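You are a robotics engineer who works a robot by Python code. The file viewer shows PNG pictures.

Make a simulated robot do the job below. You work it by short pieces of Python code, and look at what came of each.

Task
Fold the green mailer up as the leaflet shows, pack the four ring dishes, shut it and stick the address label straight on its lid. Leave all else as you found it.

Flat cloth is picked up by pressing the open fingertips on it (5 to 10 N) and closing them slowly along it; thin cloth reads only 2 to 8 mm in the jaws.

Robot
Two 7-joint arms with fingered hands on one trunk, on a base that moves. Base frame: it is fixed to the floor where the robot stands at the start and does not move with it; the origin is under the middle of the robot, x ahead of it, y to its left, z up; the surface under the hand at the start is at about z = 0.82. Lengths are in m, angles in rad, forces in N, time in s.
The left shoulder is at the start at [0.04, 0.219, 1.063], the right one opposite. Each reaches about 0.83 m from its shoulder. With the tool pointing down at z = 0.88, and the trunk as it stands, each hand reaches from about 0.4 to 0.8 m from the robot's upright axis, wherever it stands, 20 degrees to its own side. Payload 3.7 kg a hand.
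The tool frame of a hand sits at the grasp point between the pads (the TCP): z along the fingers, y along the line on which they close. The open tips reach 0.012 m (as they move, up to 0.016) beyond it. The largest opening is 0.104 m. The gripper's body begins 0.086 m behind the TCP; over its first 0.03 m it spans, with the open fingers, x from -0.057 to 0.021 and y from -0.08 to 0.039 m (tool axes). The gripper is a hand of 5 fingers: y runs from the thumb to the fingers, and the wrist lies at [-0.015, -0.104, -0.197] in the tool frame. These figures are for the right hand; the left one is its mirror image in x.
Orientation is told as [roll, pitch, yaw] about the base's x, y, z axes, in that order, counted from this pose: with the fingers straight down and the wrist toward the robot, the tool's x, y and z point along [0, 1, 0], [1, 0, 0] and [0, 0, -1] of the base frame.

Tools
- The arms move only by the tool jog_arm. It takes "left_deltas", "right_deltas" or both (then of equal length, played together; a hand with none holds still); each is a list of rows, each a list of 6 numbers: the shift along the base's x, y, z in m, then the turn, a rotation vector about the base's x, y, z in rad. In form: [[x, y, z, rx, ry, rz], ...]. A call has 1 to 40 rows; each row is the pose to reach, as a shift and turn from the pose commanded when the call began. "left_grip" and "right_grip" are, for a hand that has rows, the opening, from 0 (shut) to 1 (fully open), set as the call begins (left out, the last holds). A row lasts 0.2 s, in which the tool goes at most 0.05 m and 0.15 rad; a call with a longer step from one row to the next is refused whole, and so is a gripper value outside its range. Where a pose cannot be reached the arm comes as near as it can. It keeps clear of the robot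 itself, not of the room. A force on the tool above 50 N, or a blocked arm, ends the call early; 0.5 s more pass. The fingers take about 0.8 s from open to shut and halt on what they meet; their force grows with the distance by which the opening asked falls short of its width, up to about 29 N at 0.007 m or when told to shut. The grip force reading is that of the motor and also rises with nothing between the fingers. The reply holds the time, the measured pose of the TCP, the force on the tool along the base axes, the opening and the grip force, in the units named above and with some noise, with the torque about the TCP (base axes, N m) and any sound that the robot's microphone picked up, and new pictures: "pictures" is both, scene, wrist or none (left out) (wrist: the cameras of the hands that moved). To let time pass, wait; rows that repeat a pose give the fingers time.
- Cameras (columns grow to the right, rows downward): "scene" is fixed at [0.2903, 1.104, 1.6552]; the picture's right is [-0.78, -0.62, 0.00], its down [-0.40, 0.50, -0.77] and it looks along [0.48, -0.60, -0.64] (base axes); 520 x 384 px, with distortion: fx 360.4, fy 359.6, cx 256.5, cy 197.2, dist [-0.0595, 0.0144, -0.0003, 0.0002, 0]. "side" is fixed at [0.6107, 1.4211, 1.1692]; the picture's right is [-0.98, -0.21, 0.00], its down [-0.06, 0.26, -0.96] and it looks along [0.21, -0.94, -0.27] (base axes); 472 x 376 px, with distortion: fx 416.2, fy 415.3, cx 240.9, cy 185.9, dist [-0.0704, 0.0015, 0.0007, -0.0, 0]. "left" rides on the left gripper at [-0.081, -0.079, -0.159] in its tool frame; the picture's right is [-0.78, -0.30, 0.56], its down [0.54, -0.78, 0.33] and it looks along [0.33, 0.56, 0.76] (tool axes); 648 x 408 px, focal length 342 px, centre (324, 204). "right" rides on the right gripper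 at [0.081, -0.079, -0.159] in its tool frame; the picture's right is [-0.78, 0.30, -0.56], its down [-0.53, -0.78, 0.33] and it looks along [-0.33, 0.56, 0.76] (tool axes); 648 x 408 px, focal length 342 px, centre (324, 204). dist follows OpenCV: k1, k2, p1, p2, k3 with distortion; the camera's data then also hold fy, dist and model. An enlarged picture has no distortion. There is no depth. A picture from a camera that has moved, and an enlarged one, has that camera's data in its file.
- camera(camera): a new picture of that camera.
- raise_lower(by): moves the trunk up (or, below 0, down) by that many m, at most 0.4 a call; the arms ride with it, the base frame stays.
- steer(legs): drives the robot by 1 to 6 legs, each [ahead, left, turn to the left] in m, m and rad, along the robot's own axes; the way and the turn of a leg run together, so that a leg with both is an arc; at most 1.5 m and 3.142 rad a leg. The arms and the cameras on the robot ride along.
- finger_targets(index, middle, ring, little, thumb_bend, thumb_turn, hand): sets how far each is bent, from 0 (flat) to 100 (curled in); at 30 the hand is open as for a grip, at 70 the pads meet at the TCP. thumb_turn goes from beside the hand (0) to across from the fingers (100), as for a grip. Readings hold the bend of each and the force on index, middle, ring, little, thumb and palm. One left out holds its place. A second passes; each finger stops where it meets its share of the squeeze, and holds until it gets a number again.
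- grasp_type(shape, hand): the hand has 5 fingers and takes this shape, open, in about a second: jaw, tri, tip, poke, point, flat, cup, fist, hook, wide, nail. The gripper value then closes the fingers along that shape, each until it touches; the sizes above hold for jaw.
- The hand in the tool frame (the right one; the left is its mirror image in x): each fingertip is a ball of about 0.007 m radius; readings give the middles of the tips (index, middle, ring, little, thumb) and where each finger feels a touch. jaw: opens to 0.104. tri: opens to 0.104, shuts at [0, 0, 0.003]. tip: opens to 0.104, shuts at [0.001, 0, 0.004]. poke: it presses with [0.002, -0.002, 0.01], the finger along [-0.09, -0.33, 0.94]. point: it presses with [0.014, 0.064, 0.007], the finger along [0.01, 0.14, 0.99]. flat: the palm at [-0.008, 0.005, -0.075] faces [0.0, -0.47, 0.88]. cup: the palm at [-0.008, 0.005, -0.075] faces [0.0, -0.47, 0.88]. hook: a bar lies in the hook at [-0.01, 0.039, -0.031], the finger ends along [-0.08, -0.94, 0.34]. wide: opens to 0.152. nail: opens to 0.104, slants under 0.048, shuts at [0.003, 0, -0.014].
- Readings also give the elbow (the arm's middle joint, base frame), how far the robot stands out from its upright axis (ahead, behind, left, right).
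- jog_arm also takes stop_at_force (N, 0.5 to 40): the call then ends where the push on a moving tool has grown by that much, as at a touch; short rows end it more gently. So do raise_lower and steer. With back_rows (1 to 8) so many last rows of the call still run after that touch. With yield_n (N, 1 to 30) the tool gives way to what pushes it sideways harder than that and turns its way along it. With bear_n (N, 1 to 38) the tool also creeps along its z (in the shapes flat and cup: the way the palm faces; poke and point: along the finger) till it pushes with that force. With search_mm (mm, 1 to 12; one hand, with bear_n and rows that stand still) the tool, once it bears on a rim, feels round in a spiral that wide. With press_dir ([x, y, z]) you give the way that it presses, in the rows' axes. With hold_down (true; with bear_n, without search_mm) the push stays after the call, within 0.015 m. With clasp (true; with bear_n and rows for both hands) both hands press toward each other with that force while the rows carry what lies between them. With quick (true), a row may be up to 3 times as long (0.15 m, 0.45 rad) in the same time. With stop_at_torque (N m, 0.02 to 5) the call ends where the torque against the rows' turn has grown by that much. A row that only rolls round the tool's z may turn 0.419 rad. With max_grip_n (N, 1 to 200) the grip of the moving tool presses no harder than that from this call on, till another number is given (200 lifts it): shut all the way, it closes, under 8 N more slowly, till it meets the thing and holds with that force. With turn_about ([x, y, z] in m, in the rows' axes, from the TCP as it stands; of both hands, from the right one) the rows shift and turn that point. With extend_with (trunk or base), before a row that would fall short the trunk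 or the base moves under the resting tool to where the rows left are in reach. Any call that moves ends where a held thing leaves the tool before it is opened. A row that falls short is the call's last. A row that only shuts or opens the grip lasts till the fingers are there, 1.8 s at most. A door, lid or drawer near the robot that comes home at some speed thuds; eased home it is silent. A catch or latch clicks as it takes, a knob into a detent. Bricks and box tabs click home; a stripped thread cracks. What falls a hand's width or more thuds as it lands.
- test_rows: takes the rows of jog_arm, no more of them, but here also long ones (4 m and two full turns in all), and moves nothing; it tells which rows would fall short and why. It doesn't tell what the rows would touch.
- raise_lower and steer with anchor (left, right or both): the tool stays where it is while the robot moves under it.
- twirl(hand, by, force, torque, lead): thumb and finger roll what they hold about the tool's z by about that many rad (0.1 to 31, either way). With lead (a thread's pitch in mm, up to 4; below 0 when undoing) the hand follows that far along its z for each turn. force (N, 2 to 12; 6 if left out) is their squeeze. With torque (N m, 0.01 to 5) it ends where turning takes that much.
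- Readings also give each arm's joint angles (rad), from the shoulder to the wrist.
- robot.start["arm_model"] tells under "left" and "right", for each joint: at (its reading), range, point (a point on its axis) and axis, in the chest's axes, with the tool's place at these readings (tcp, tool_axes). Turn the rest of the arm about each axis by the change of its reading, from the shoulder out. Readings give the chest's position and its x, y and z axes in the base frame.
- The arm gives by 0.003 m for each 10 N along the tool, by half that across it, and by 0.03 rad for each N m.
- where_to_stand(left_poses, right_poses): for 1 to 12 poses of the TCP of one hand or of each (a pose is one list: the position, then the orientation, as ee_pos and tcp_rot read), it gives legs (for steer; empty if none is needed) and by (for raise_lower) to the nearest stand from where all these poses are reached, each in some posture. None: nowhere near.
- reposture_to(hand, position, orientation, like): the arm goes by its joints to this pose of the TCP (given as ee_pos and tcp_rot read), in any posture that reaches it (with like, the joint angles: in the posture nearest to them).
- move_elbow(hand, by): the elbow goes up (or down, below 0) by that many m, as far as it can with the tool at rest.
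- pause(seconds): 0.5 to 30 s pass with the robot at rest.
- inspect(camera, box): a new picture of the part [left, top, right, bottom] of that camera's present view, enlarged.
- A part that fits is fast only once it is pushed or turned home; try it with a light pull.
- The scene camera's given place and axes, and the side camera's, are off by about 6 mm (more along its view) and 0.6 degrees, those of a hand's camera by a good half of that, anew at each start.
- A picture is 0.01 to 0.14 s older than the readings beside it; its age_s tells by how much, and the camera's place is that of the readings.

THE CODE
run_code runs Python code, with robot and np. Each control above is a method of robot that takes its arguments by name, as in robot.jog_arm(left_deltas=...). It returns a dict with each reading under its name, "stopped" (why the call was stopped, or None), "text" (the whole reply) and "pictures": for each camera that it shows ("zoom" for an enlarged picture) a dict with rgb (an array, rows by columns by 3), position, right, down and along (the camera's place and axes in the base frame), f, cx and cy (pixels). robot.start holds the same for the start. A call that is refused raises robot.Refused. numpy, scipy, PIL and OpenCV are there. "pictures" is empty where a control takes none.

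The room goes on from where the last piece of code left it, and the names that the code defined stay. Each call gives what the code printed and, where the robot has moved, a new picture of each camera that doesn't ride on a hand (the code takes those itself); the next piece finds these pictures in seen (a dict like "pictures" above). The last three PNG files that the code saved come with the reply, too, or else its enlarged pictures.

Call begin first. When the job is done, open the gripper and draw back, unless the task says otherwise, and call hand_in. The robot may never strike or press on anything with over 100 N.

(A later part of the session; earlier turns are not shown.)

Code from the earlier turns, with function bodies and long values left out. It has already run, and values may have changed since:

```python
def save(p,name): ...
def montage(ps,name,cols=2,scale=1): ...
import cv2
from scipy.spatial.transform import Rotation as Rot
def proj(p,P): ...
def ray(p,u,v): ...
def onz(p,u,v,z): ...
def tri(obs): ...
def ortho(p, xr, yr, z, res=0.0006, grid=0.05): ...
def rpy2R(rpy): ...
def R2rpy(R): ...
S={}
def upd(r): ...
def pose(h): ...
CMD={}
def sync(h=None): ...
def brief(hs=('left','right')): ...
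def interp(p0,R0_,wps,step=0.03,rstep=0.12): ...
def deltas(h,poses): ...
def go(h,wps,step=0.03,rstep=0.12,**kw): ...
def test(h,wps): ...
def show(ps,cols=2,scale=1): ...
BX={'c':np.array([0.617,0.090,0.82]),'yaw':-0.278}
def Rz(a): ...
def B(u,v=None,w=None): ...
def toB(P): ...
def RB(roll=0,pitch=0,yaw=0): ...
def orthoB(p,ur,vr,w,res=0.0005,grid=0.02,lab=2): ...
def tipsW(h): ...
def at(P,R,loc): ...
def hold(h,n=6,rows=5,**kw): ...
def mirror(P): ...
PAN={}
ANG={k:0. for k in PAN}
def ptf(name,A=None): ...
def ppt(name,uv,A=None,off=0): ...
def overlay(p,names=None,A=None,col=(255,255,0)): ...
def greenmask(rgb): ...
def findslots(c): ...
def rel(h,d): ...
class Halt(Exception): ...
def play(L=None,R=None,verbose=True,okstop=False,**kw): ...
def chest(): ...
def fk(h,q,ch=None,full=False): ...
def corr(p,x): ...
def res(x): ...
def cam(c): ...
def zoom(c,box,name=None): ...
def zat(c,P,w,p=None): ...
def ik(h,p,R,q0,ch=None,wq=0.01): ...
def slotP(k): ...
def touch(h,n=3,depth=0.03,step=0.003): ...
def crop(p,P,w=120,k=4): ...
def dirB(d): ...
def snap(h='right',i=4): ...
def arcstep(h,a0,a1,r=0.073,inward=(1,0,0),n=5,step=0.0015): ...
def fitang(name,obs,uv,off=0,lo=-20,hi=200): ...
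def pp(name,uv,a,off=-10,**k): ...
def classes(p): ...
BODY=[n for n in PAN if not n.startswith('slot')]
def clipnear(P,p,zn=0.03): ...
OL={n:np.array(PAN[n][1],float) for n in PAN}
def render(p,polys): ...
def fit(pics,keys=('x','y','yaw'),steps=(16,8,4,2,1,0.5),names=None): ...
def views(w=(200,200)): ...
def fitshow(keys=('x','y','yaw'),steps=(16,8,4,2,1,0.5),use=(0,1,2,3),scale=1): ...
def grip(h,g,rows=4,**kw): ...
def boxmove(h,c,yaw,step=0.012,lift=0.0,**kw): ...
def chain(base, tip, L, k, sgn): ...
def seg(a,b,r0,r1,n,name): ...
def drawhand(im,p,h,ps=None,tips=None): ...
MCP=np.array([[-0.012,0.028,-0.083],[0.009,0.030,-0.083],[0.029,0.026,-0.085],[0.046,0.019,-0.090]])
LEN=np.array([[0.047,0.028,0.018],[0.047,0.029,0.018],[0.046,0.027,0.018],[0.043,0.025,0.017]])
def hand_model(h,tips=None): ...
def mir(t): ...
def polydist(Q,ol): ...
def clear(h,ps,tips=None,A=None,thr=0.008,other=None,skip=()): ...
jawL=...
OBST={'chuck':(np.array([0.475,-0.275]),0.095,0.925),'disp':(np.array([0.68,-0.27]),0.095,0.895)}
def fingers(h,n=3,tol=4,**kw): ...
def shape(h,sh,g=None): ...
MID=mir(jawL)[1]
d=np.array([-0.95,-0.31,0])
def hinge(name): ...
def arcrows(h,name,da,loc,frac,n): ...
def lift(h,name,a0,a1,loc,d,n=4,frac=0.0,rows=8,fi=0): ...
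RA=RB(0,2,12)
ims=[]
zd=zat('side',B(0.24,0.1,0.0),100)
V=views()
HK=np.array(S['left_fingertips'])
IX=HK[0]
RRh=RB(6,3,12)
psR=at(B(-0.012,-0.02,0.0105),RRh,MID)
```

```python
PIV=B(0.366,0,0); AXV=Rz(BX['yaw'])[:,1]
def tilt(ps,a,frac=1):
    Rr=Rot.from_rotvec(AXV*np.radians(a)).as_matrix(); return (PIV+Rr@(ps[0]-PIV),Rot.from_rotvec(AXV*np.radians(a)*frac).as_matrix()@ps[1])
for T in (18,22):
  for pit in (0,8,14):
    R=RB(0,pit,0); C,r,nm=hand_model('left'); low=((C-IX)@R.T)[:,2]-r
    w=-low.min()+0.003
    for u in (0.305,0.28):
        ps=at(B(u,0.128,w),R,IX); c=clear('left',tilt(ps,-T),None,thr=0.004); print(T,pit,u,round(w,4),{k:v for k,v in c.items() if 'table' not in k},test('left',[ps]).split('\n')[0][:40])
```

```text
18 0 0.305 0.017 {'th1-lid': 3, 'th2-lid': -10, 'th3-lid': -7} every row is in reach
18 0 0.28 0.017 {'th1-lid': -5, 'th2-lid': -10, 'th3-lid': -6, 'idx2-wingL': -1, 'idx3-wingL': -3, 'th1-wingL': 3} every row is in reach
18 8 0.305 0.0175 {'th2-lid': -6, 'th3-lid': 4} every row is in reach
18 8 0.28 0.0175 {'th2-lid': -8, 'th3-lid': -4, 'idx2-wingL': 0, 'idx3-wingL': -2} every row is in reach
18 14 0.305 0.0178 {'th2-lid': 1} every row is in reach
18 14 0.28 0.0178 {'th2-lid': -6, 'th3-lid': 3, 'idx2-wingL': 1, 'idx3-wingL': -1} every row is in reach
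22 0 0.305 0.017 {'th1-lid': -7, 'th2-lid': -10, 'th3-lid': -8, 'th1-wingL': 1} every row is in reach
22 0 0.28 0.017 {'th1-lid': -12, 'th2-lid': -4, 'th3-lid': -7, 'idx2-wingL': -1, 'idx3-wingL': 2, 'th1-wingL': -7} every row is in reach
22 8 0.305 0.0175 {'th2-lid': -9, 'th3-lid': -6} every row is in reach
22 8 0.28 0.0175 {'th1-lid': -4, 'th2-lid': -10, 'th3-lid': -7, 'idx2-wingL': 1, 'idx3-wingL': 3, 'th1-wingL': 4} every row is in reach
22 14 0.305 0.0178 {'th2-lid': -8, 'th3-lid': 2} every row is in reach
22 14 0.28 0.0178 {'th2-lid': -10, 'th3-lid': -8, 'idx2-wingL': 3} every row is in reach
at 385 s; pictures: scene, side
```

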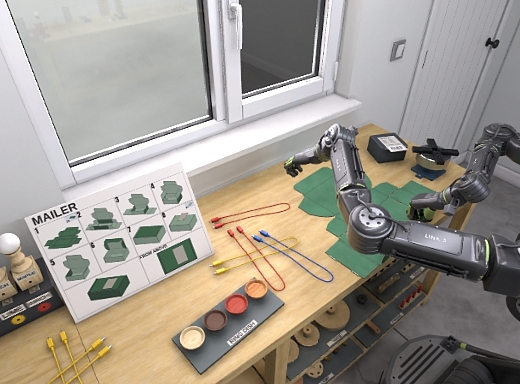

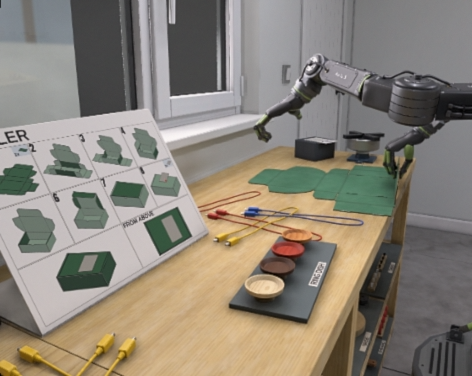

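```python
def chain3(base,tip,L,k,out):
    d=tip-base; D=np.linalg.norm(d); e1=d/D; e2=out-e1*(out@e1); e2/=np.linalg.norm(e2); bs=np.linspace(0,2.0,200)
    e=L[0]+L[1]*np.exp(1j*bs)+L[2]*np.exp(1j*bs*(1+k)); i=np.argmin(abs(abs(e)-D)+(bs*k>2)*1.0); b=bs[i]
    pts=np.array([0,L[0],L[0]+L[1]*np.exp(1j*b),e[i]])*D/e[i]
    return base+np.outer(pts.real,e1)-np.outer(pts.imag,e2)
_hm=hand_model
def hand_model(h,tips=None):
    tips=np.array(S[h+'_fingertips'] if tips is None else tips,float).copy()
    if h=='right': tips[:,0]*=-1
    sp=[]
    for i,nm in enumerate(['idx','mid','ring','lit']):
        J=chain(MCP[i],tips[i],LEN[i],0.8,1)
        sp+=seg(J[0],J[1],0.010,0.009,5,nm+'1')+seg(J[1],J[2],0.0085,0.008,4,nm+'2')[1:]+seg(J[2],J[3],0.0075,0.007,4,nm+'3')[1:]
        sp+=seg(MCP[i],np.array([0.015+(MCP[i][0]-0.017)*0.8,-0.05,-0.124]),0.012,0.021,6,'palm')
    J=chain3(np.array([-0.006,-0.022,-0.093]),tips[4],np.array([0.042,0.036,0.029]),2.5,np.array([-0.15,-1,0.25]))
    sp+=seg(J[0],J[1],0.018,0.013,5,'th1')+seg(J[1],J[2],0.0105,0.0095,5,'th2')[1:]+seg(J[2],J[3],0.0085,0.007,4,'th3')[1:]
    sp+=seg(np.array([0.015,-0.062,-0.142]),np.array([0.015,-0.104,-0.197]),0.036,0.048,4,'wrist')
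    sp+=[(np.array([-0.086,-0.086,-0.169]),0.024,'cam')]+seg(np.array([-0.075,-0.088,-0.172]),np.array([-0.02,-0.09,-0.175]),0.008,0.008,4,'cam')
    C=np.array([s_[0] for s_ in sp])
    if h=='right': C[:,0]*=-1
    return C,np.array([s_[1] for s_ in sp]),[s_[2] for s_ in sp]
upd(robot.finger_targets(hand='left',thumb_bend=35,thumb_turn=0))
go('left',at(B(0.31,0.15,0.15),RB(0,14,0),IX))
R_flat=CMD['right']
play(R=[tilt(R_flat,a,0.7) for a in np.arange(1,20.1,1.5)]); brief(); print(S['left_fingertips'][4])
zd=zat('side',B(0.2,0.1,0.05),130); pl=cam('left')
def ovt(p,T):
    im=np.ascontiguousarray(p['rgb']).copy(); Rr=Rot.from_rotvec(AXV*np.radians(T)).as_matrix()
    for n in BODY:
        P=clipnear(PIV+(B(ppt(n,OL[n]))-PIV)@Rr.T,p)
        if len(P)>2: cv2.polylines(im,[np.round(np.clip(proj(p,P),-2e4,2e4)*16).astype(np.int32)],True,(255,255,0),1,cv2.LINE_AA,4)
    return im
show([ovt(zd,19),ovt(pl,19)],2,1.3)
```

```text
left pos [0.7737 0.2687 0.9608] rpy [ 0.003  0.252 -0.105] F [0.3, -0.4, -0.8] w 0.1147 ff [0.0, 0.0, 0.0, 0.0, 0.0, 0.0]
right pos [0.4419 0.1463 1.0034] rpy [ 0.002  0.227 -0.1  ] F [0.9, -0.2, 0.0] w 0.0002 ff [6.6, 1.7, 1.1, 0.4, 9.8, 0.0]
[-0.1065, -0.023, -0.077]
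at 391 s; pictures: scene, side, v029.png
```

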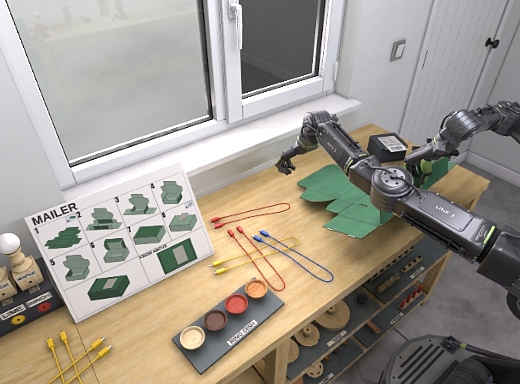

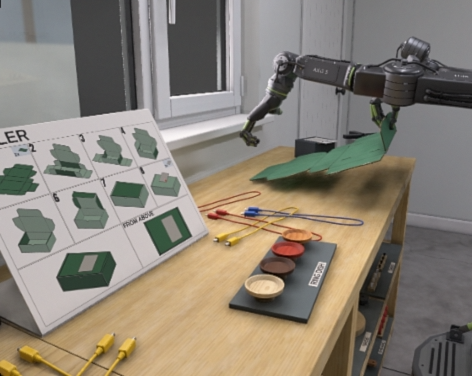

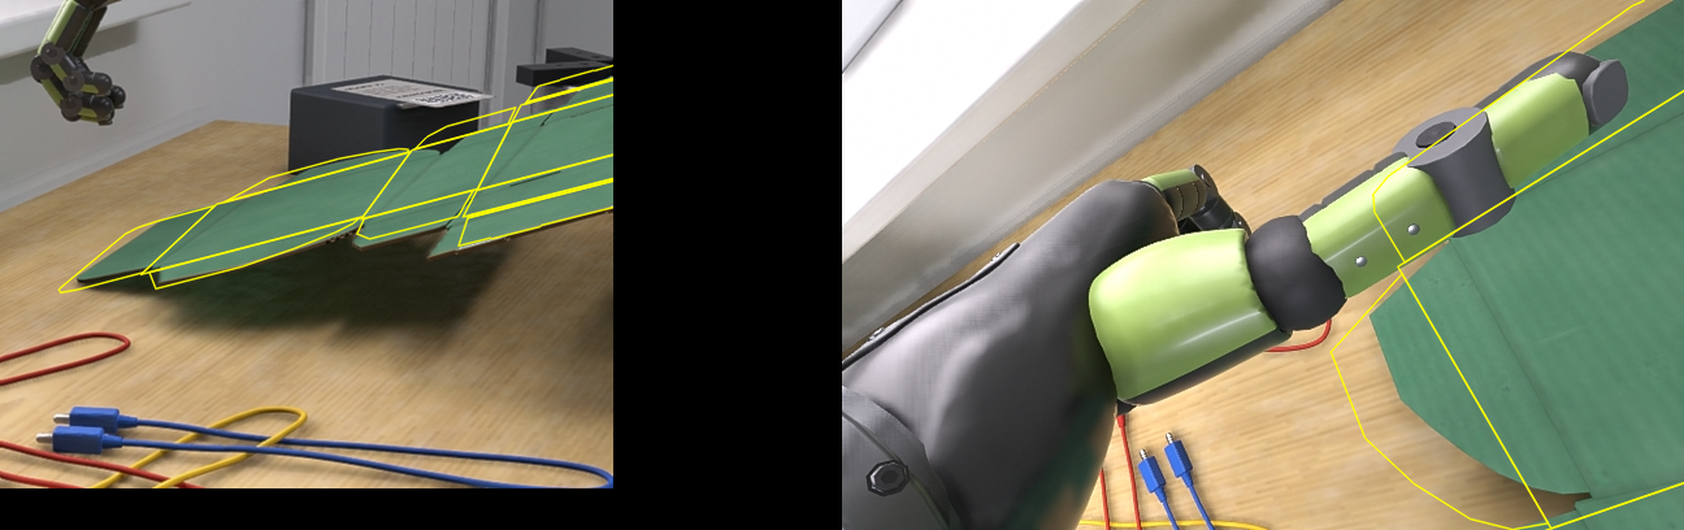

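```python
ANG['tilt']=0;ANG['roll']=0;ANG['dz']=0
def ptf(name,A=None):
    A=A or ANG; par,ol,hp,ax=PAN[name]
    if par is None:
        if not(A.get('tilt') or A.get('roll')): return np.eye(3),np.array([0,0,0.0033+A.get('dz',0)/1000])
        Rr=Rot.from_euler('xy',[A['roll'],A['tilt']],degrees=True).as_matrix(); pv=np.array([0.366,0,0]); return Rr,pv-Rr@pv+[0,0,0.0033+A.get('dz',0)/1000]
    Rp,tp=ptf(par,A); Rh=Rot.from_rotvec(np.array([*ax,0.])*np.radians(A.get(name,0))).as_matrix(); h=np.array([*hp,0])/1000
    return Rp@Rh, tp+Rp@(h-Rh@h)
ANG['tilt']=20; BX['yaw']-=0.07
V=views((220,220)); fit(V+[zd],('x','y','yaw','tilt','roll','dz','back','lid'),(4,2,1,0.5))
show([overlay(p) for p in V])
for v in (110,130,150,170): print(v,toB(B(ppt('wingL',(293-(v-107.5)*0.349,v),off=-3))))
```

```text
fit c [0.4759 0.1407 0.8205] yaw -0.2200 {'tilt': 20.0, 'roll': -2.4, 'dz': -3.6, 'back': 0.4, 'lid': 0.8}
110 [0.2952 0.1099 0.0211]
130 [0.2883 0.1299 0.0225]
150 [0.2814 0.1499 0.024 ]
170 [0.2745 0.1699 0.0255]
at 391 s; pictures: v030.png
```

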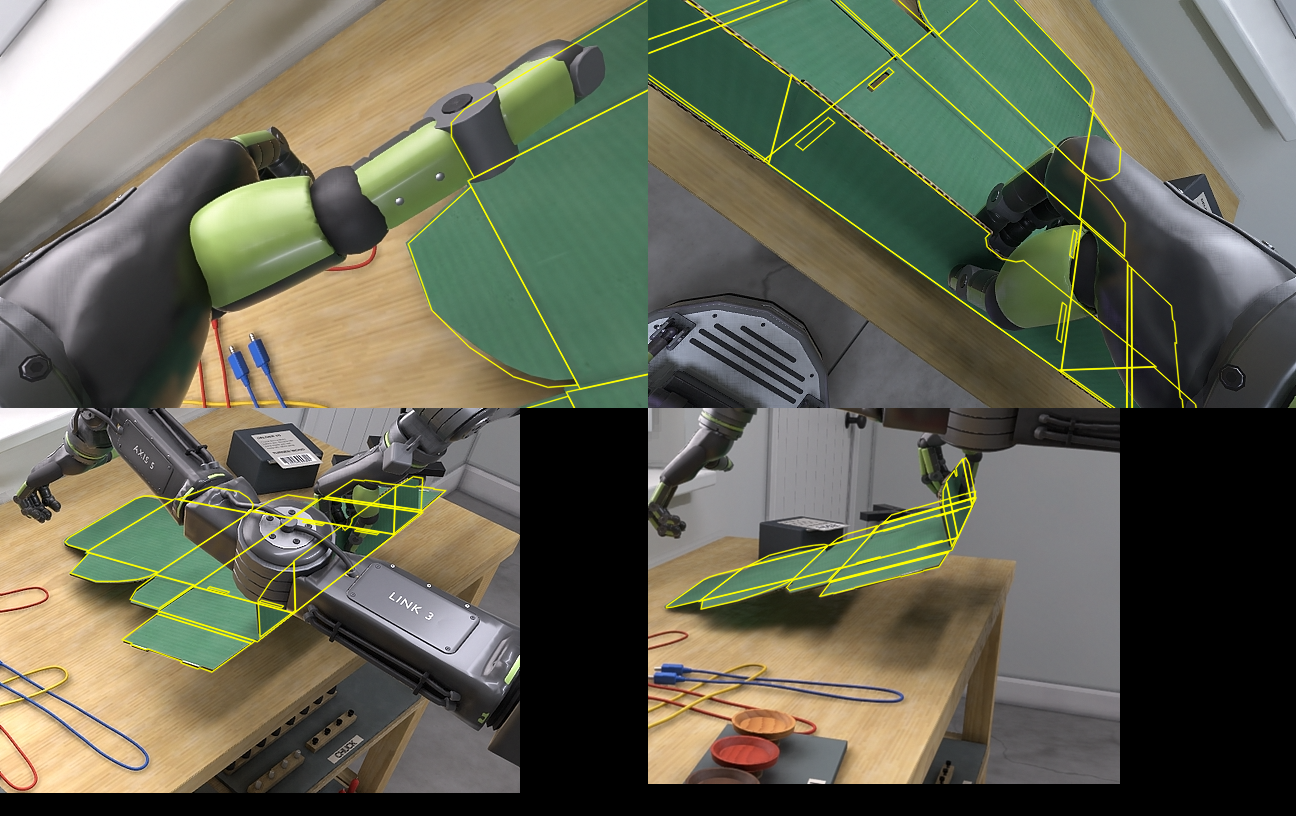

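```python
def armclear(h,q=None,A=None,thr=0.03):
    q=S[h+'_joint angles'] if q is None else q; _,_,pts,_=fk(h,q,full=True); AA=dict(ANG); AA.update(A or {})
    sp=seg(pts[1],pts[3],0.06,0.06,8,'upper')+seg(pts[3],pts[5],0.06,0.045,10,'fore'); W=np.array([s_[0] for s_ in sp]); r=np.array([s_[1] for s_ in sp]); Q=toB(W); out={}
    for n in BODY:
        R,t=ptf(n,AA); q_=(Q-t)@R; d=np.hypot(polydist(q_[:,:2],OL[n]/1000),q_[:,2])-r
        if d.min()<thr: out[sp[d.argmin()][2]+'-'+n]=round(d.min()*1000)
    d=np.where(W[:,:2]@np.array([0.972,-0.233])>0.351-r,W[:,2]-0.8205-r,1)
    if d.min()<thr+0.02: out['table']=round(d.min()*1000)
    for n,(c,rad,top) in OBST.items():
        d=np.hypot(np.maximum(np.linalg.norm(W[:,:2]-c,axis=1)-rad,0),np.maximum(W[:,2]-top,0))-r
        if d.min()<thr: out[n]=round(d.min()*1000)
    return out
RA=RB(0,12,3)
p1=at(B(0.312,0.130,0.0175),RA,IX); p2=at(B(0.277,0.130,0.0175),RA,IX)
print(clear('left',p1),clear('left',p2)); print(test('left',[p1,p2]).split('\n')[0]); print(S['left_elbow'],armclear('left'))
q,e,er=ik('left',*p1,np.array(S['left_joint angles'])); print(q,e,er,armclear('left',q))
```

```text
{'mid2-table': 8, 'mid3-table': 3} {'idx2-wingL': -1, 'idx3-wingL': -3, 'mid2-wingL': 7, 'mid3-wingL': 5, 'ring2-wingL': 6, 'ring3-wingL': 1, 'mid2-table': 8, 'mid3-table': 3}
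left hand would fall short: row 1 (row 1: the arm is stretched; short by 0.024 m and 0.017 rad; another posture of the arm reaches the last pose; with extend_with the robot looks for a place from which the rows are in reach)
[0.453, 0.3949, 1.1399] {}
[ 1.433  -0.0055 -1.2888  0.1321  1.1588 -1.0326  0.2653] 0.0026389433963735697 0.013473063817419108 {'fore-front': 11, 'fore-feL': -13}
at 391 s; pictures: scene, side
```

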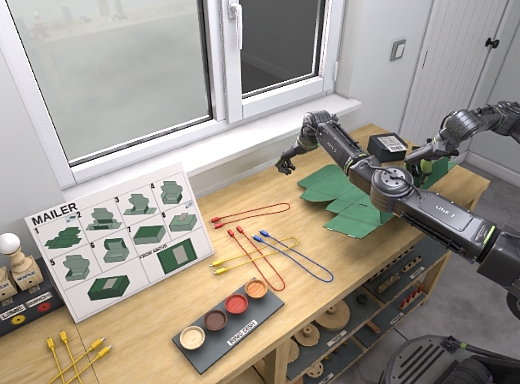

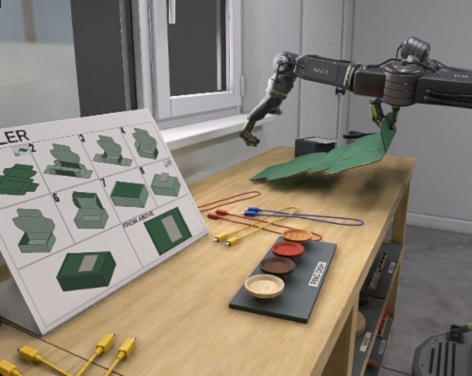

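```python
print(test('right',[rel('right',[-0.07,-0.01,0])]).split('\n')[0])
go('right',rel('right',[-0.07,-0.01,0]),step=0.008); BX['c']=B(-0.07,-0.01,0)
V=views((220,220)); fit(V,('x','y','yaw','tilt','roll','dz'),(4,2,1,0.5))
for v in (110,130,150,170): print(v,toB(B(ppt('wingL',(293-(v-107.5)*0.349,v),off=-3))))
RA=RB(0,10,-3)
p1=at(B(0.312,0.130,0.0175),RA,IX); p2=at(B(0.277,0.130,0.0175),RA,IX)
print(clear('left',p1),clear('left',p2)); print(test('left',[p1,p2]).split('\n')[0]); print(S['left_elbow'],armclear('left'))
for pz in (p1,p2):
    q,e,er=ik('left',*pz,np.array(S['left_joint angles'])); print(q,e,er,armclear('left',q))
show([overlay(p) for p in V[2:]])
```

```text
every row is in reach
fit c [0.4076 0.1468 0.8205] yaw -0.2200 {'tilt': 20.0, 'roll': -0.8, 'dz': -5.2}
110 [0.2963 0.11   0.0224]
130 [0.2895 0.13   0.0244]
150 [0.2828 0.15   0.0263]
170 [0.2761 0.17   0.0283]
{'mid3-table': 3} {'idx2-wingL': -2, 'idx3-wingL': -2, 'mid3-wingL': 7, 'ring3-wingL': 4, 'mid3-table': 3}
every row is in reach
[0.4492, 0.3955, 1.136] {}
[ 1.3231  0.4218 -1.3388  1.064   1.0275 -1.189   0.6608] 7.055257769834541e-06 4.682157381943515e-05 {}
[ 1.2937  0.5194 -1.3406  1.2898  0.9883 -1.2429  0.782 ] 7.856684125674294e-06 5.218648506743738e-05 {}
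at 393 s; pictures: scene, side, v031.png
```

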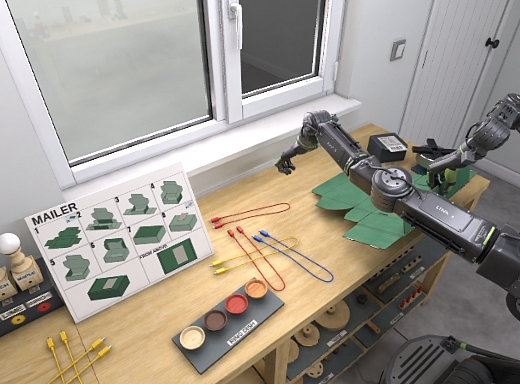

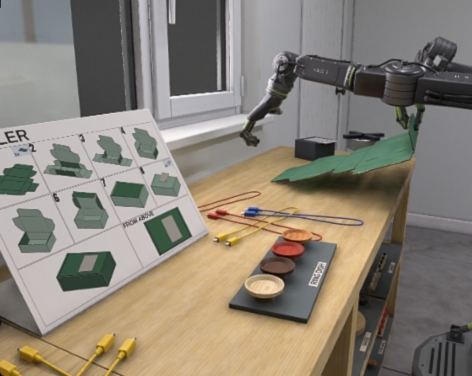

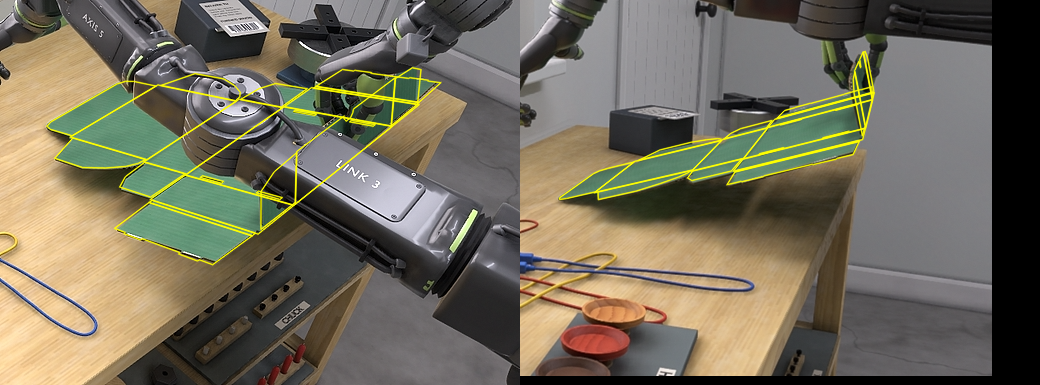

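```python
go('left',[at(B(0.315,0.132,0.09),RA,IX)],step=0.02); print(S['left_elbow'],armclear('left'))
go('left',[p1],step=0.012); print(S['left_elbow'],armclear('left')); print(toB(tipsW('left')))
go('left',[at(B(0.281,0.130,0.0165),RA,IX)],step=0.004); brief(); print(toB(tipsW('left')),S.get('left_touch'))
zd=zat('side',B(0.28,0.13,0.03),79)
show([zd,zat('scene',B(0.28,0.13,0.03),87),cam('left')],3)
```

```text
[0.4497, 0.4678, 1.0845] {}
[0.443, 0.4696, 1.0448] {}
[[0.3134 0.1292 0.0169]
 [0.3171 0.1474 0.0094]
 [0.313  0.166  0.0154]
 [0.3083 0.1853 0.0333]
 [0.2639 0.034  0.086 ]]
left pos [0.6785 0.2299 0.825 ] rpy [ 0.002  0.177 -0.272] F [-0.1, 0.9, -0.3] w 0.1147 ff [0.1, 0.1, 0.0, 0.0, 0.0, 0.0]
right pos [0.372  0.1505 1.0047] rpy [ 0.001  0.232 -0.102] F [0.2, 0.3, -1.0] w 0.0009 ff [7.0, 2.0, 0.8, 0.0, 9.8, 0.0]
[[0.2813 0.1294 0.0152]
 [0.285  0.1476 0.0076]
 [0.2809 0.1662 0.0136]
 [0.2762 0.1855 0.0316]
 [0.2316 0.0342 0.0841]] [[-0.0042, 0.022, -0.0073], None, None, None, None]
at 400 s; pictures: scene, side, v032.png
```

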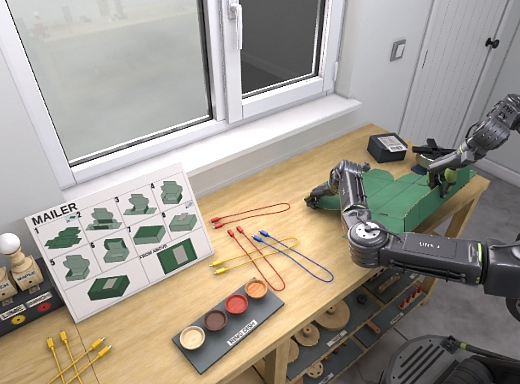

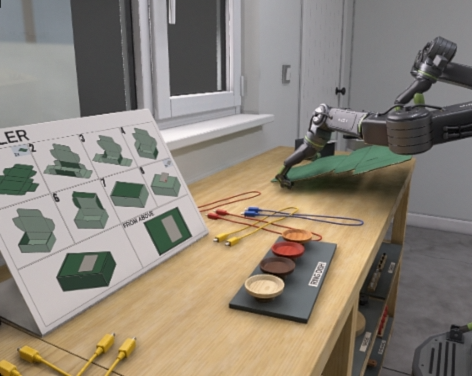

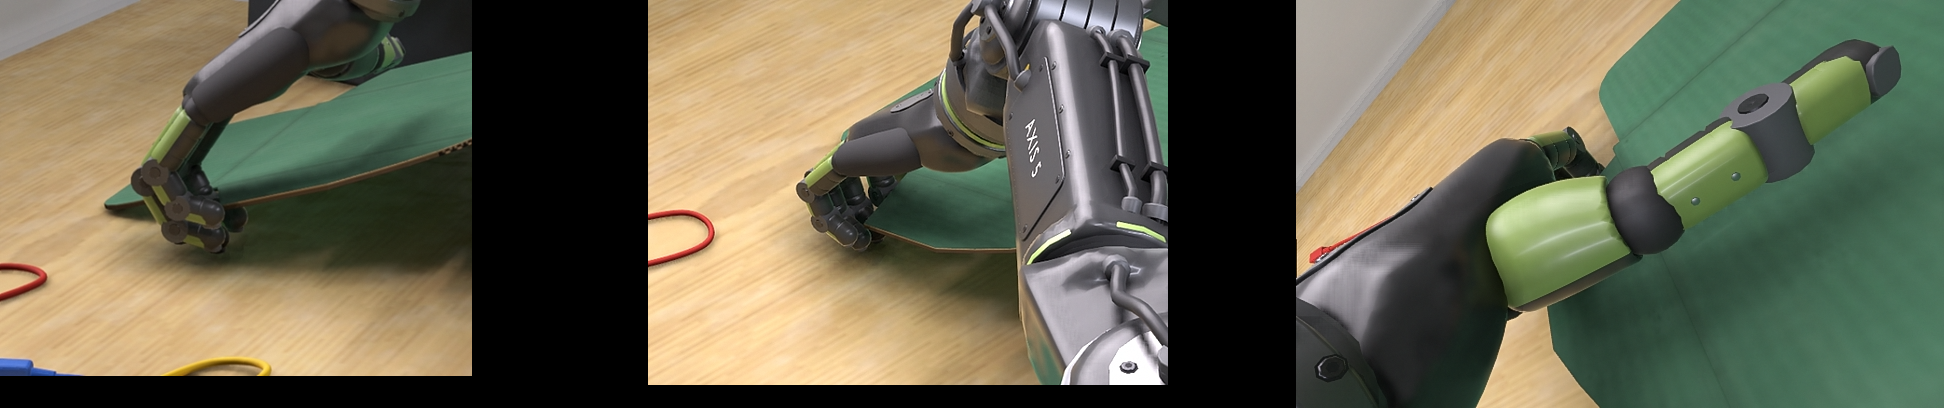

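```python
go('left',[at(B(0.277,0.130,0.022),RA,IX)],step=0.003)
pR0,RR0=CMD['right']; tip0=CMD['left'][0]+CMD['left'][1]@IX
print(toB(pR0),toB(tip0))
tiltnow=ptf('base'); loc=(toB(pR0)-tiltnow[1])@tiltnow[0]; print('pinch in base panel',loc)
du=0.085; Ls=[];Rs=[]; n=22
for i in range(1,n+1):
    t=i/n; T=20*(1-t); sh=du*min(1,t*1.6)
    A=dict(ANG,tilt=T+1e-6,roll=ANG['roll']*(1-t),dz=ANG['dz']*(1-t)); Rb,tb=ptf('base',A)
    P=B(Rb@loc+tb+[sh,0,0]); Rs.append((P,RB(0,0.66*T,6.7*(1-t))))
    Ls.append(at(B(0.277-0.005*t+sh,0.130,0.022+0.004*t),RB(0,10*(1-t),-3),IX))
print(toB(Rs[-1][0])); print(test('left',Ls).split('\n')[0],test('right',Rs).split('\n')[0])
```

```text
[-0.0368 -0.0043  0.1833] [0.277 0.13  0.022]
pinch in base panel [-0.0758 -0.0048  0.0363]
[ 0.0092 -0.0048  0.0396]
every row is in reach every row is in reach
at 400 s; pictures: scene, side
```

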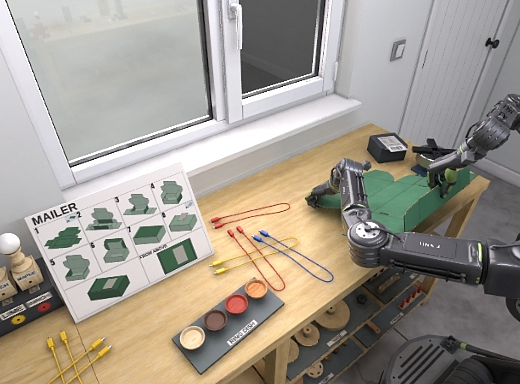

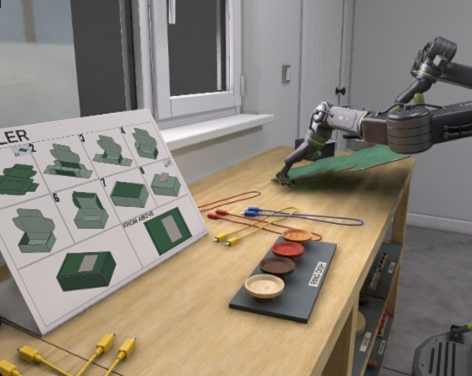

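```python
play(L=Ls,R=Rs); brief()
BX['c']=B(du,0,0); ANG.update(tilt=4,roll=0,dz=0,back=0,lid=0)
def ptf(name,A=None):
    A=A or ANG; par,ol,hp,ax=PAN[name]
    if par is None:
        if not(A.get('tilt') or A.get('roll')): return np.eye(3),np.array([0,0,0.0033+A.get('dz',0)/1000])
        Rr=Rot.from_euler('xy',[A['roll'],A['tilt']],degrees=True).as_matrix(); pv=np.array([-0.0775 if A['tilt']<0 else 0.0775,-0.1175*np.sign(A['roll']),0]); return Rr,pv-Rr@pv+[0,0,0.0033+A.get('dz',0)/1000]
    Rp,tp=ptf(par,A); Rh=Rot.from_rotvec(np.array([*ax,0.])*np.radians(A.get(name,0))).as_matrix(); h=np.array([*hp,0])/1000
    return Rp@Rh, tp+Rp@(h-Rh@h)
ANG['tilt']=-4
V=views((220,220)); fit(V,('x','y','yaw','tilt','roll','back'),(4,2,1,0.5))
show([overlay(V[1]),overlay(V[3]),zat('side',tipsW('left')[0],79),zat('scene',tipsW('left')[0],87)])
print(toB(tipsW('left')[0]))
```

```text
left pos [0.7567 0.2128 0.8302] rpy [ 0.001  0.008 -0.273] F [0.4, -0.6, -0.8] w 0.1149 ff [0.5, 0.1, 0.0, 0.0, 0.0, 0.1]
right pos [0.4175 0.1383 0.8606] rpy [-0.002 -0.004 -0.218] F [0.2, 0.9, 0.9] w 0.0 ff [4.3, 2.1, 2.1, 0.7, 9.7, 0.0]
fit c [0.4894 0.1208 0.8205] yaw -0.2125 {'tilt': -3.2, 'roll': 0.0, 'back': 3.6}
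[0.274  0.136  0.0254]
at 406 s; pictures: scene, side, v033.png
```

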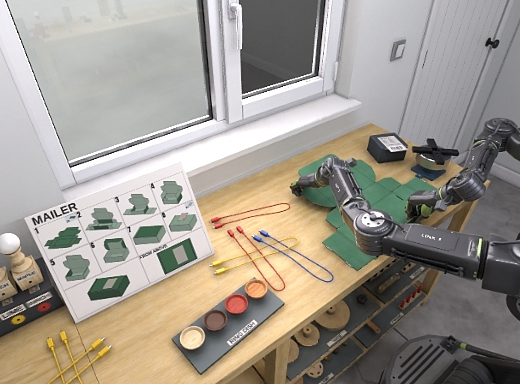

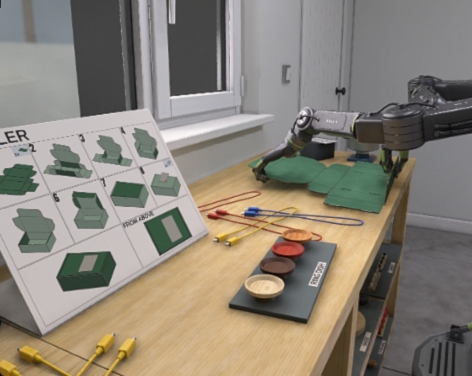

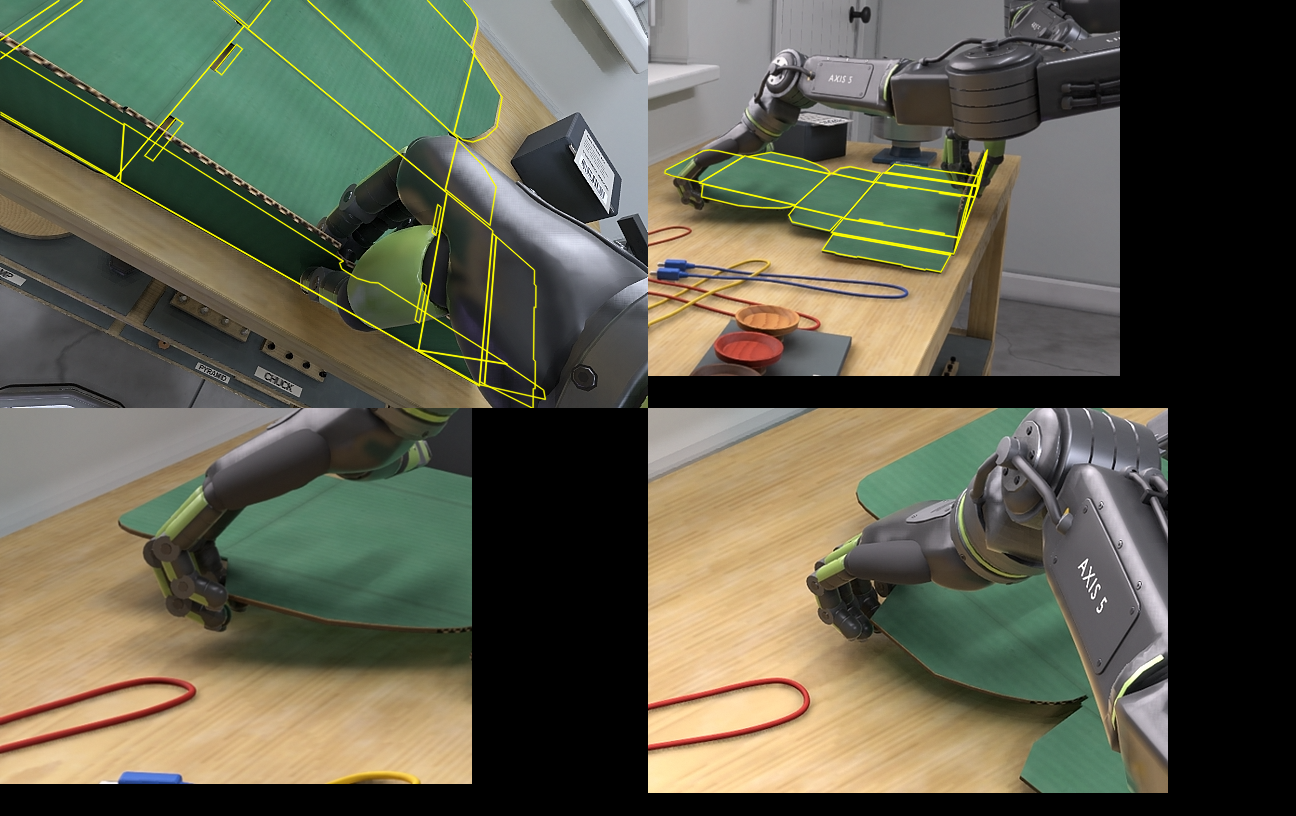

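```python
grip('right',0.3,3,max_grip_n=200); grip('right',1,5)
fingers('right',middle=16,n=3)
tp=np.array(S['right_fingertips']); M2=(tp[0]+tp[2])/2
best=min(((abs((tp[0]-tp[2])@RB(ro,3,8).T[:,2]),ro) for ro in np.arange(0,15,0.5))); ro=best[1]; print(ro)
RRh=RB(ro,3,8); psR=at(B(-0.014,0.005,0.0105),RRh,M2); print(toB(psR[0]+tp@RRh.T))
print(clear('right',psR,None,{'back':125,'tilt':0},skip=('base',)))
go('right',at(B(-0.014,0.005,0.03),RRh,M2),step=0.008)
touch('right',4); hold('right',15); brief()
ANG.update(tilt=0,back=8)
V=views((220,220)); fit(V,('x','y','yaw','back','lid'),(2,1,0.5)); print(toB(tipsW('left')[0]))
show([overlay(V[1]),zat('side',tipsW('left')[0],79)])
```

```text
right [31.0, 16.0, 30.0, 30.0, 28.0, 97.0] [[0.0061, 0.0561, 0.0039], [-0.0115, 0.0826, -0.0024], [-0.0281, 0.0595, 0.0001], [-0.043, 0.0583, -0.0191], [-0.0001, -0.0587, 0.002]]
6.0
[[-0.0181  0.0218  0.0105]
 [ 0.0109  0.0075  0.0135]
 [-0.0099 -0.0118  0.0105]
 [-0.0079 -0.0285  0.0281]
 [-0.1307 -0.0004  0.0177]]
{'idx3-table': 3, 'mid3-table': 7, 'ring3-table': 4}
right pos [0.4207 0.1436 0.8327] rpy [ 0.096  0.019 -0.079] F [-5.3, -2.4, 14.7] w 0.1004 ff [0.3, 0.1, 14.5, 0.0, 0.0, 0.0]
left pos [0.756  0.2122 0.8303] rpy [ 0.001  0.008 -0.271] F [0.7, -0.5, 0.3] w 0.1149 ff [0.8, 0.0, 0.0, 0.0, 0.1, 0.0]
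right pos [0.4207 0.1436 0.8327] rpy [ 0.096  0.019 -0.079] F [-5.3, -2.4, 14.7] w 0.1004 ff [0.3, 0.1, 14.5, 0.0, 0.0, 0.0]
fit c [0.4874 0.1212 0.8205] yaw -0.2125 {'back': 9.6, 'lid': 0.8}
[0.2754 0.1353 0.0255]
at 415 s; pictures: scene, side, v034.png
```

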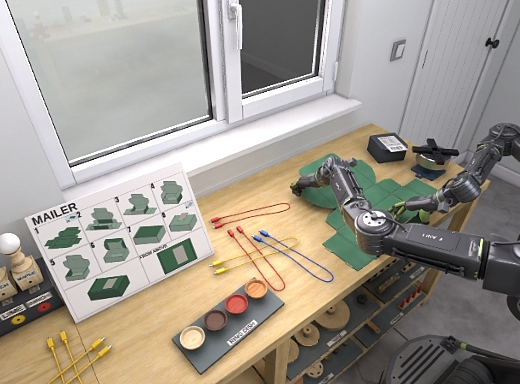

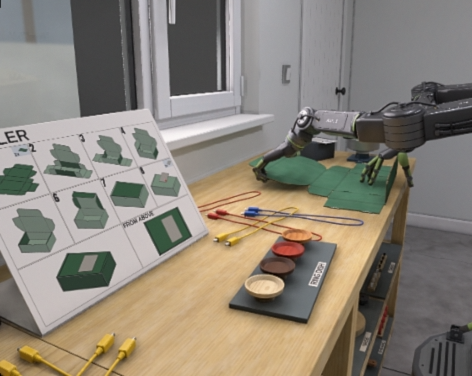

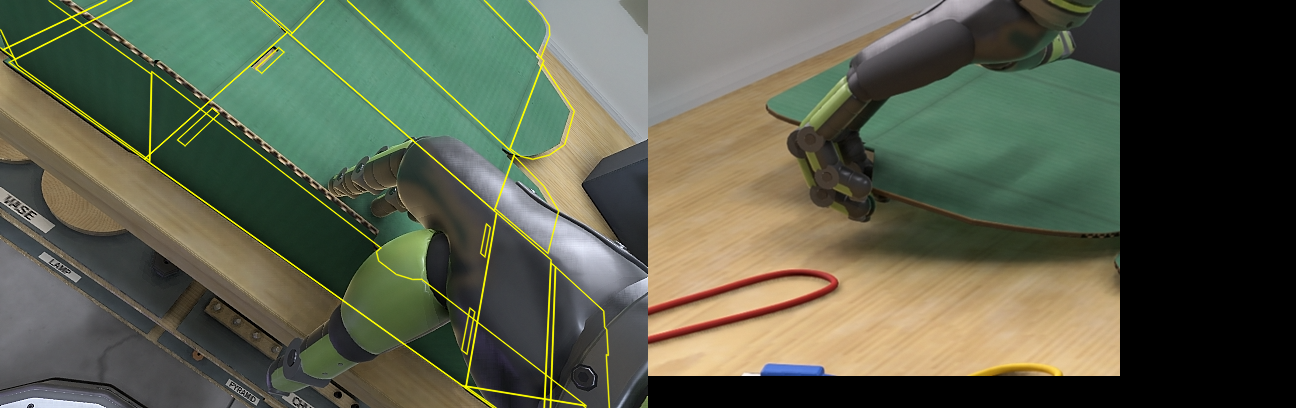

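```python
ANG['lid']=0; ANG['front']=90
def hookpose(a,dep,pit,yaw=-3,v=133): return at(pp('back',(284-dep,v),a),RB(0,pit,yaw),IX)
ps=[hookpose(a,np.interp(a,[10,14,25,45],[9,12,14,20]),0) for a in np.arange(10,46,2.5)]
play(L=ps); brief()
ANG['back']=42;ANG['lid']=5
V=views((220,220)); fit(V,('x','y','yaw','back','lid'),(4,2,1,0.5)); print(toB(tipsW('left')[0]))
show([overlay(V[1]),overlay(V[3]),zat('side',tipsW('left')[0],79)],3)
```

```text
left pos [0.6986 0.2225 0.933 ] rpy [-0.001  0.006 -0.265] F [2.3, -0.5, -0.2] w 0.1155 ff [2.0, 0.0, 0.0, 0.0, 0.0, 0.1]
right pos [0.4211 0.1437 0.8326] rpy [ 0.094  0.014 -0.078] F [-5.1, -1.6, 14.7] w 0.1004 ff [0.5, 0.1, 14.6, 0.0, 0.0, 0.0]
fit c [0.4881 0.1221 0.8205] yaw -0.2125 {'back': 36.8, 'lid': 11.0}
[0.2192 0.1322 0.1284]
at 418 s; pictures: scene, side, v035.png
```

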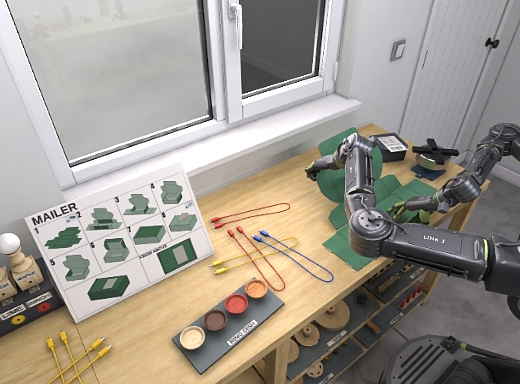

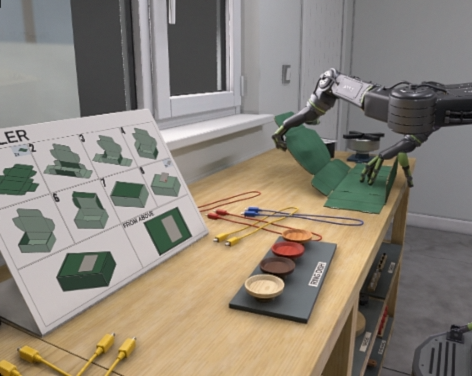

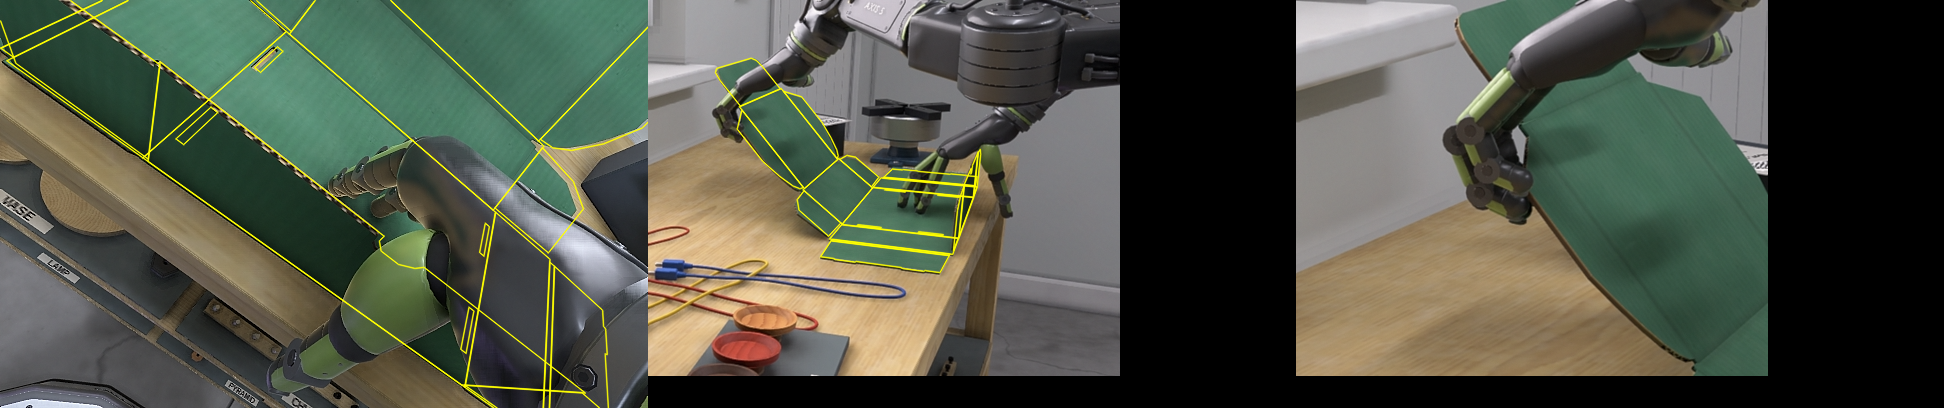

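```python
ANG['lid']=0
def hp2(a):
    pit=np.interp(a,[45,70,100,135],[0,-12,-30,-45]); yaw=np.interp(a,[45,70,100,135],[-3,-6,-20,-32])
    return hookpose(a,np.interp(a,[45,70,100],[20,27,27]),pit,yaw,v=np.interp(a,[45,100],[133,136]))
psRh=(pose('right'),S['right_fingertips'])
for a in (60,80,100,115,125,135):
    ps=hp2(a); c=clear('left',ps,None,{'back':a},other=psRh,thr=0.005); print(a,c, clear('right',pose('right'),None,{'back':a-8,'lid':12},skip=('base',),thr=0.003))
print(test('left',[hp2(a) for a in range(48,136,3)]).split('\n')[0])
```

```text
60 {'idx3-wingL': 2, 'ring3-wingL': 2} {'idx3-table': 1, 'ring3-table': 1}
80 {'idx3-wingL': 2} {'idx3-table': 1, 'ring3-table': 1}
100 {'idx3-wingL': 2} {'idx3-table': 1, 'ring3-table': 1}
115 {'idx3-wingL': 2} {'idx3-table': 1, 'ring3-table': 1}
125 {'idx3-wingL': 2, 'th3-OTHER': -2} {'idx3-table': 1, 'ring3-table': 1}
135 {'idx3-wingL': 2} {'wrist-tuck': -17, 'idx3-table': 1, 'ring3-table': 1}
every row is in reach
at 418 s; pictures: scene, side
```

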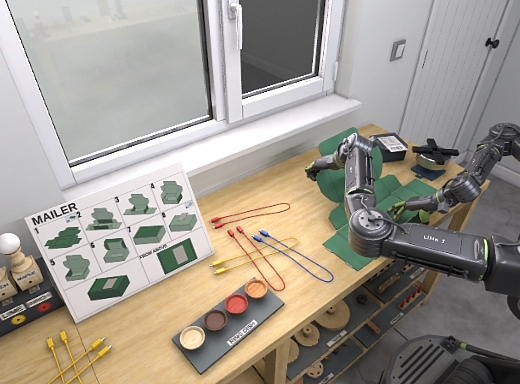

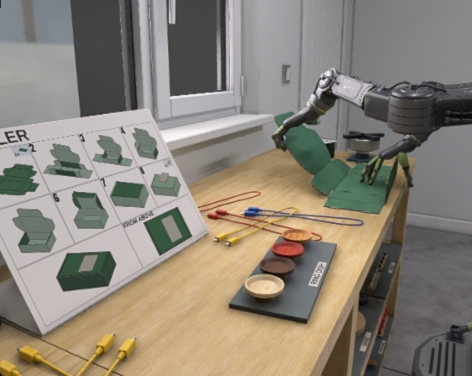

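```python
play(L=[hp2(a) for a in np.arange(47.5,101,2.5)]); brief()
ANG['back']=92;ANG['lid']=11
def views(w=(220,220),c=(0.03,0,0.1)): return [cam('left'),cam('right'),zat('scene',B(*c),w[0]),zat('side',B(*c),w[1])]
V=views(); fit(V,('x','y','yaw','back','lid','wingL'),(4,2,1,0.5)); print(toB(tipsW('left')[0]))
show([overlay(p) for p in V])
```

```text
left pos [0.5601 0.2611 0.9711] rpy [ 0.002 -0.515 -0.557] F [1.2, -0.4, 0.6] w 0.1153 ff [1.1, 0.0, 0.0, 0.1, 0.0, 0.1]
right pos [0.4212 0.1439 0.8319] rpy [ 0.094  0.014 -0.076] F [-5.5, -1.4, 14.9] w 0.1008 ff [1.0, 0.0, 14.0, 0.0, 0.0, 0.1]
fit c [0.4881 0.1221 0.8205] yaw -0.2025 {'back': 90.8, 'lid': 12.6, 'wingL': 1.6}
[0.0597 0.1352 0.1813]
at 424 s; pictures: scene, side, v036.png
```

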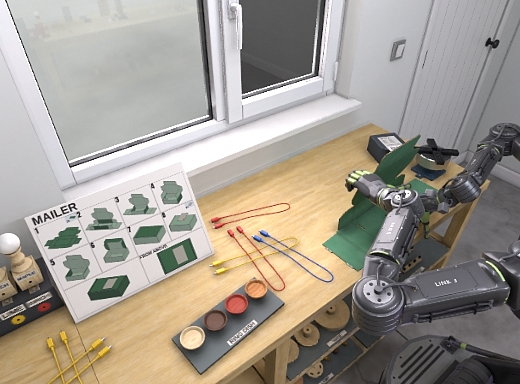

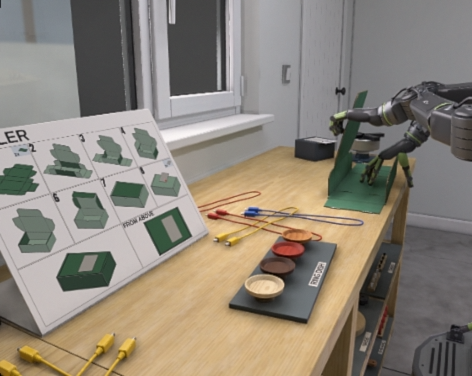

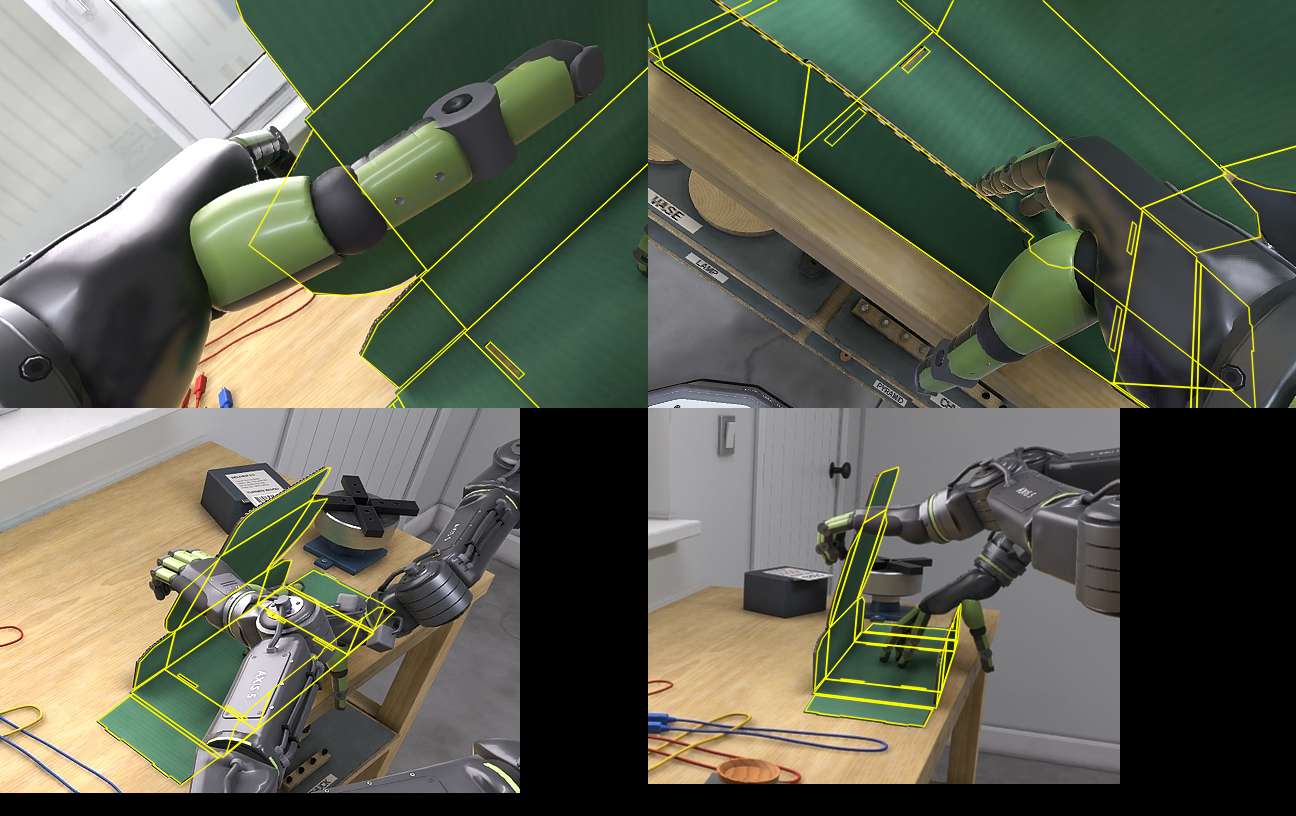

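```python
ANG['lid']=0;ANG['wingL']=0
play(L=[hp2(a) for a in np.arange(97,63,-3)]); brief(['left'])
upd(robot.finger_targets(hand='left',thumb_bend=25,thumb_turn=80))
sync('right'); go('right',rel('right',[0,0,0.015]),step=0.005); sync('right')
tp=np.array(S['right_fingertips']); print(tp); M2=(tp[0]+tp[2])/2
RRh=RB(3,4,5); psR=at(B(-0.044,0.0,0.0105),RRh,M2); print(toB(psR[0]+tp@RRh.T))
print(clear('right',psR,None,{'back':128,'lid':13},skip=('base',),thr=0.015))
ANG['back']=68; V=views(); fit(V,('x','y','yaw','back','lid','front'),(4,2,1,0.5)); show([overlay(V[1]),overlay(V[3])])
```

```text
left pos [0.6547 0.2376 0.9589] rpy [-0.003 -0.147 -0.293] F [0.8, -0.3, 0.2] w 0.1148 ff [0.4, 0.1, 0.0, 0.0, 0.1, 0.0]
  !! right off by 0.0077 m 0.043 rad
[[ 0.0056  0.0576  0.0033]
 [-0.0115  0.0826 -0.0024]
 [-0.0275  0.0603  0.0001]
 [-0.043   0.0583 -0.0191]
 [-0.0001 -0.0587  0.002 ]]
[[-0.0468  0.0164  0.0099]
 [-0.0201  0.0013  0.0129]
 [-0.0412 -0.0164  0.0111]
 [-0.0404 -0.0329  0.0296]
 [-0.1618  0.0006  0.019 ]]
{'idx1-front': 7, 'palm-front': 11, 'mid1-front': 11, 'ring1-front': 6, 'lit1-front': 11, 'wrist-tuck': -6, 'idx3-table': 3, 'mid3-table': 6, 'ring3-table': 4}
fit c [0.4895 0.1213 0.8205] yaw -0.1975 {'back': 62.8, 'lid': 0.4, 'front': 88.0}
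at 429 s; pictures: scene, side, v037.png
```

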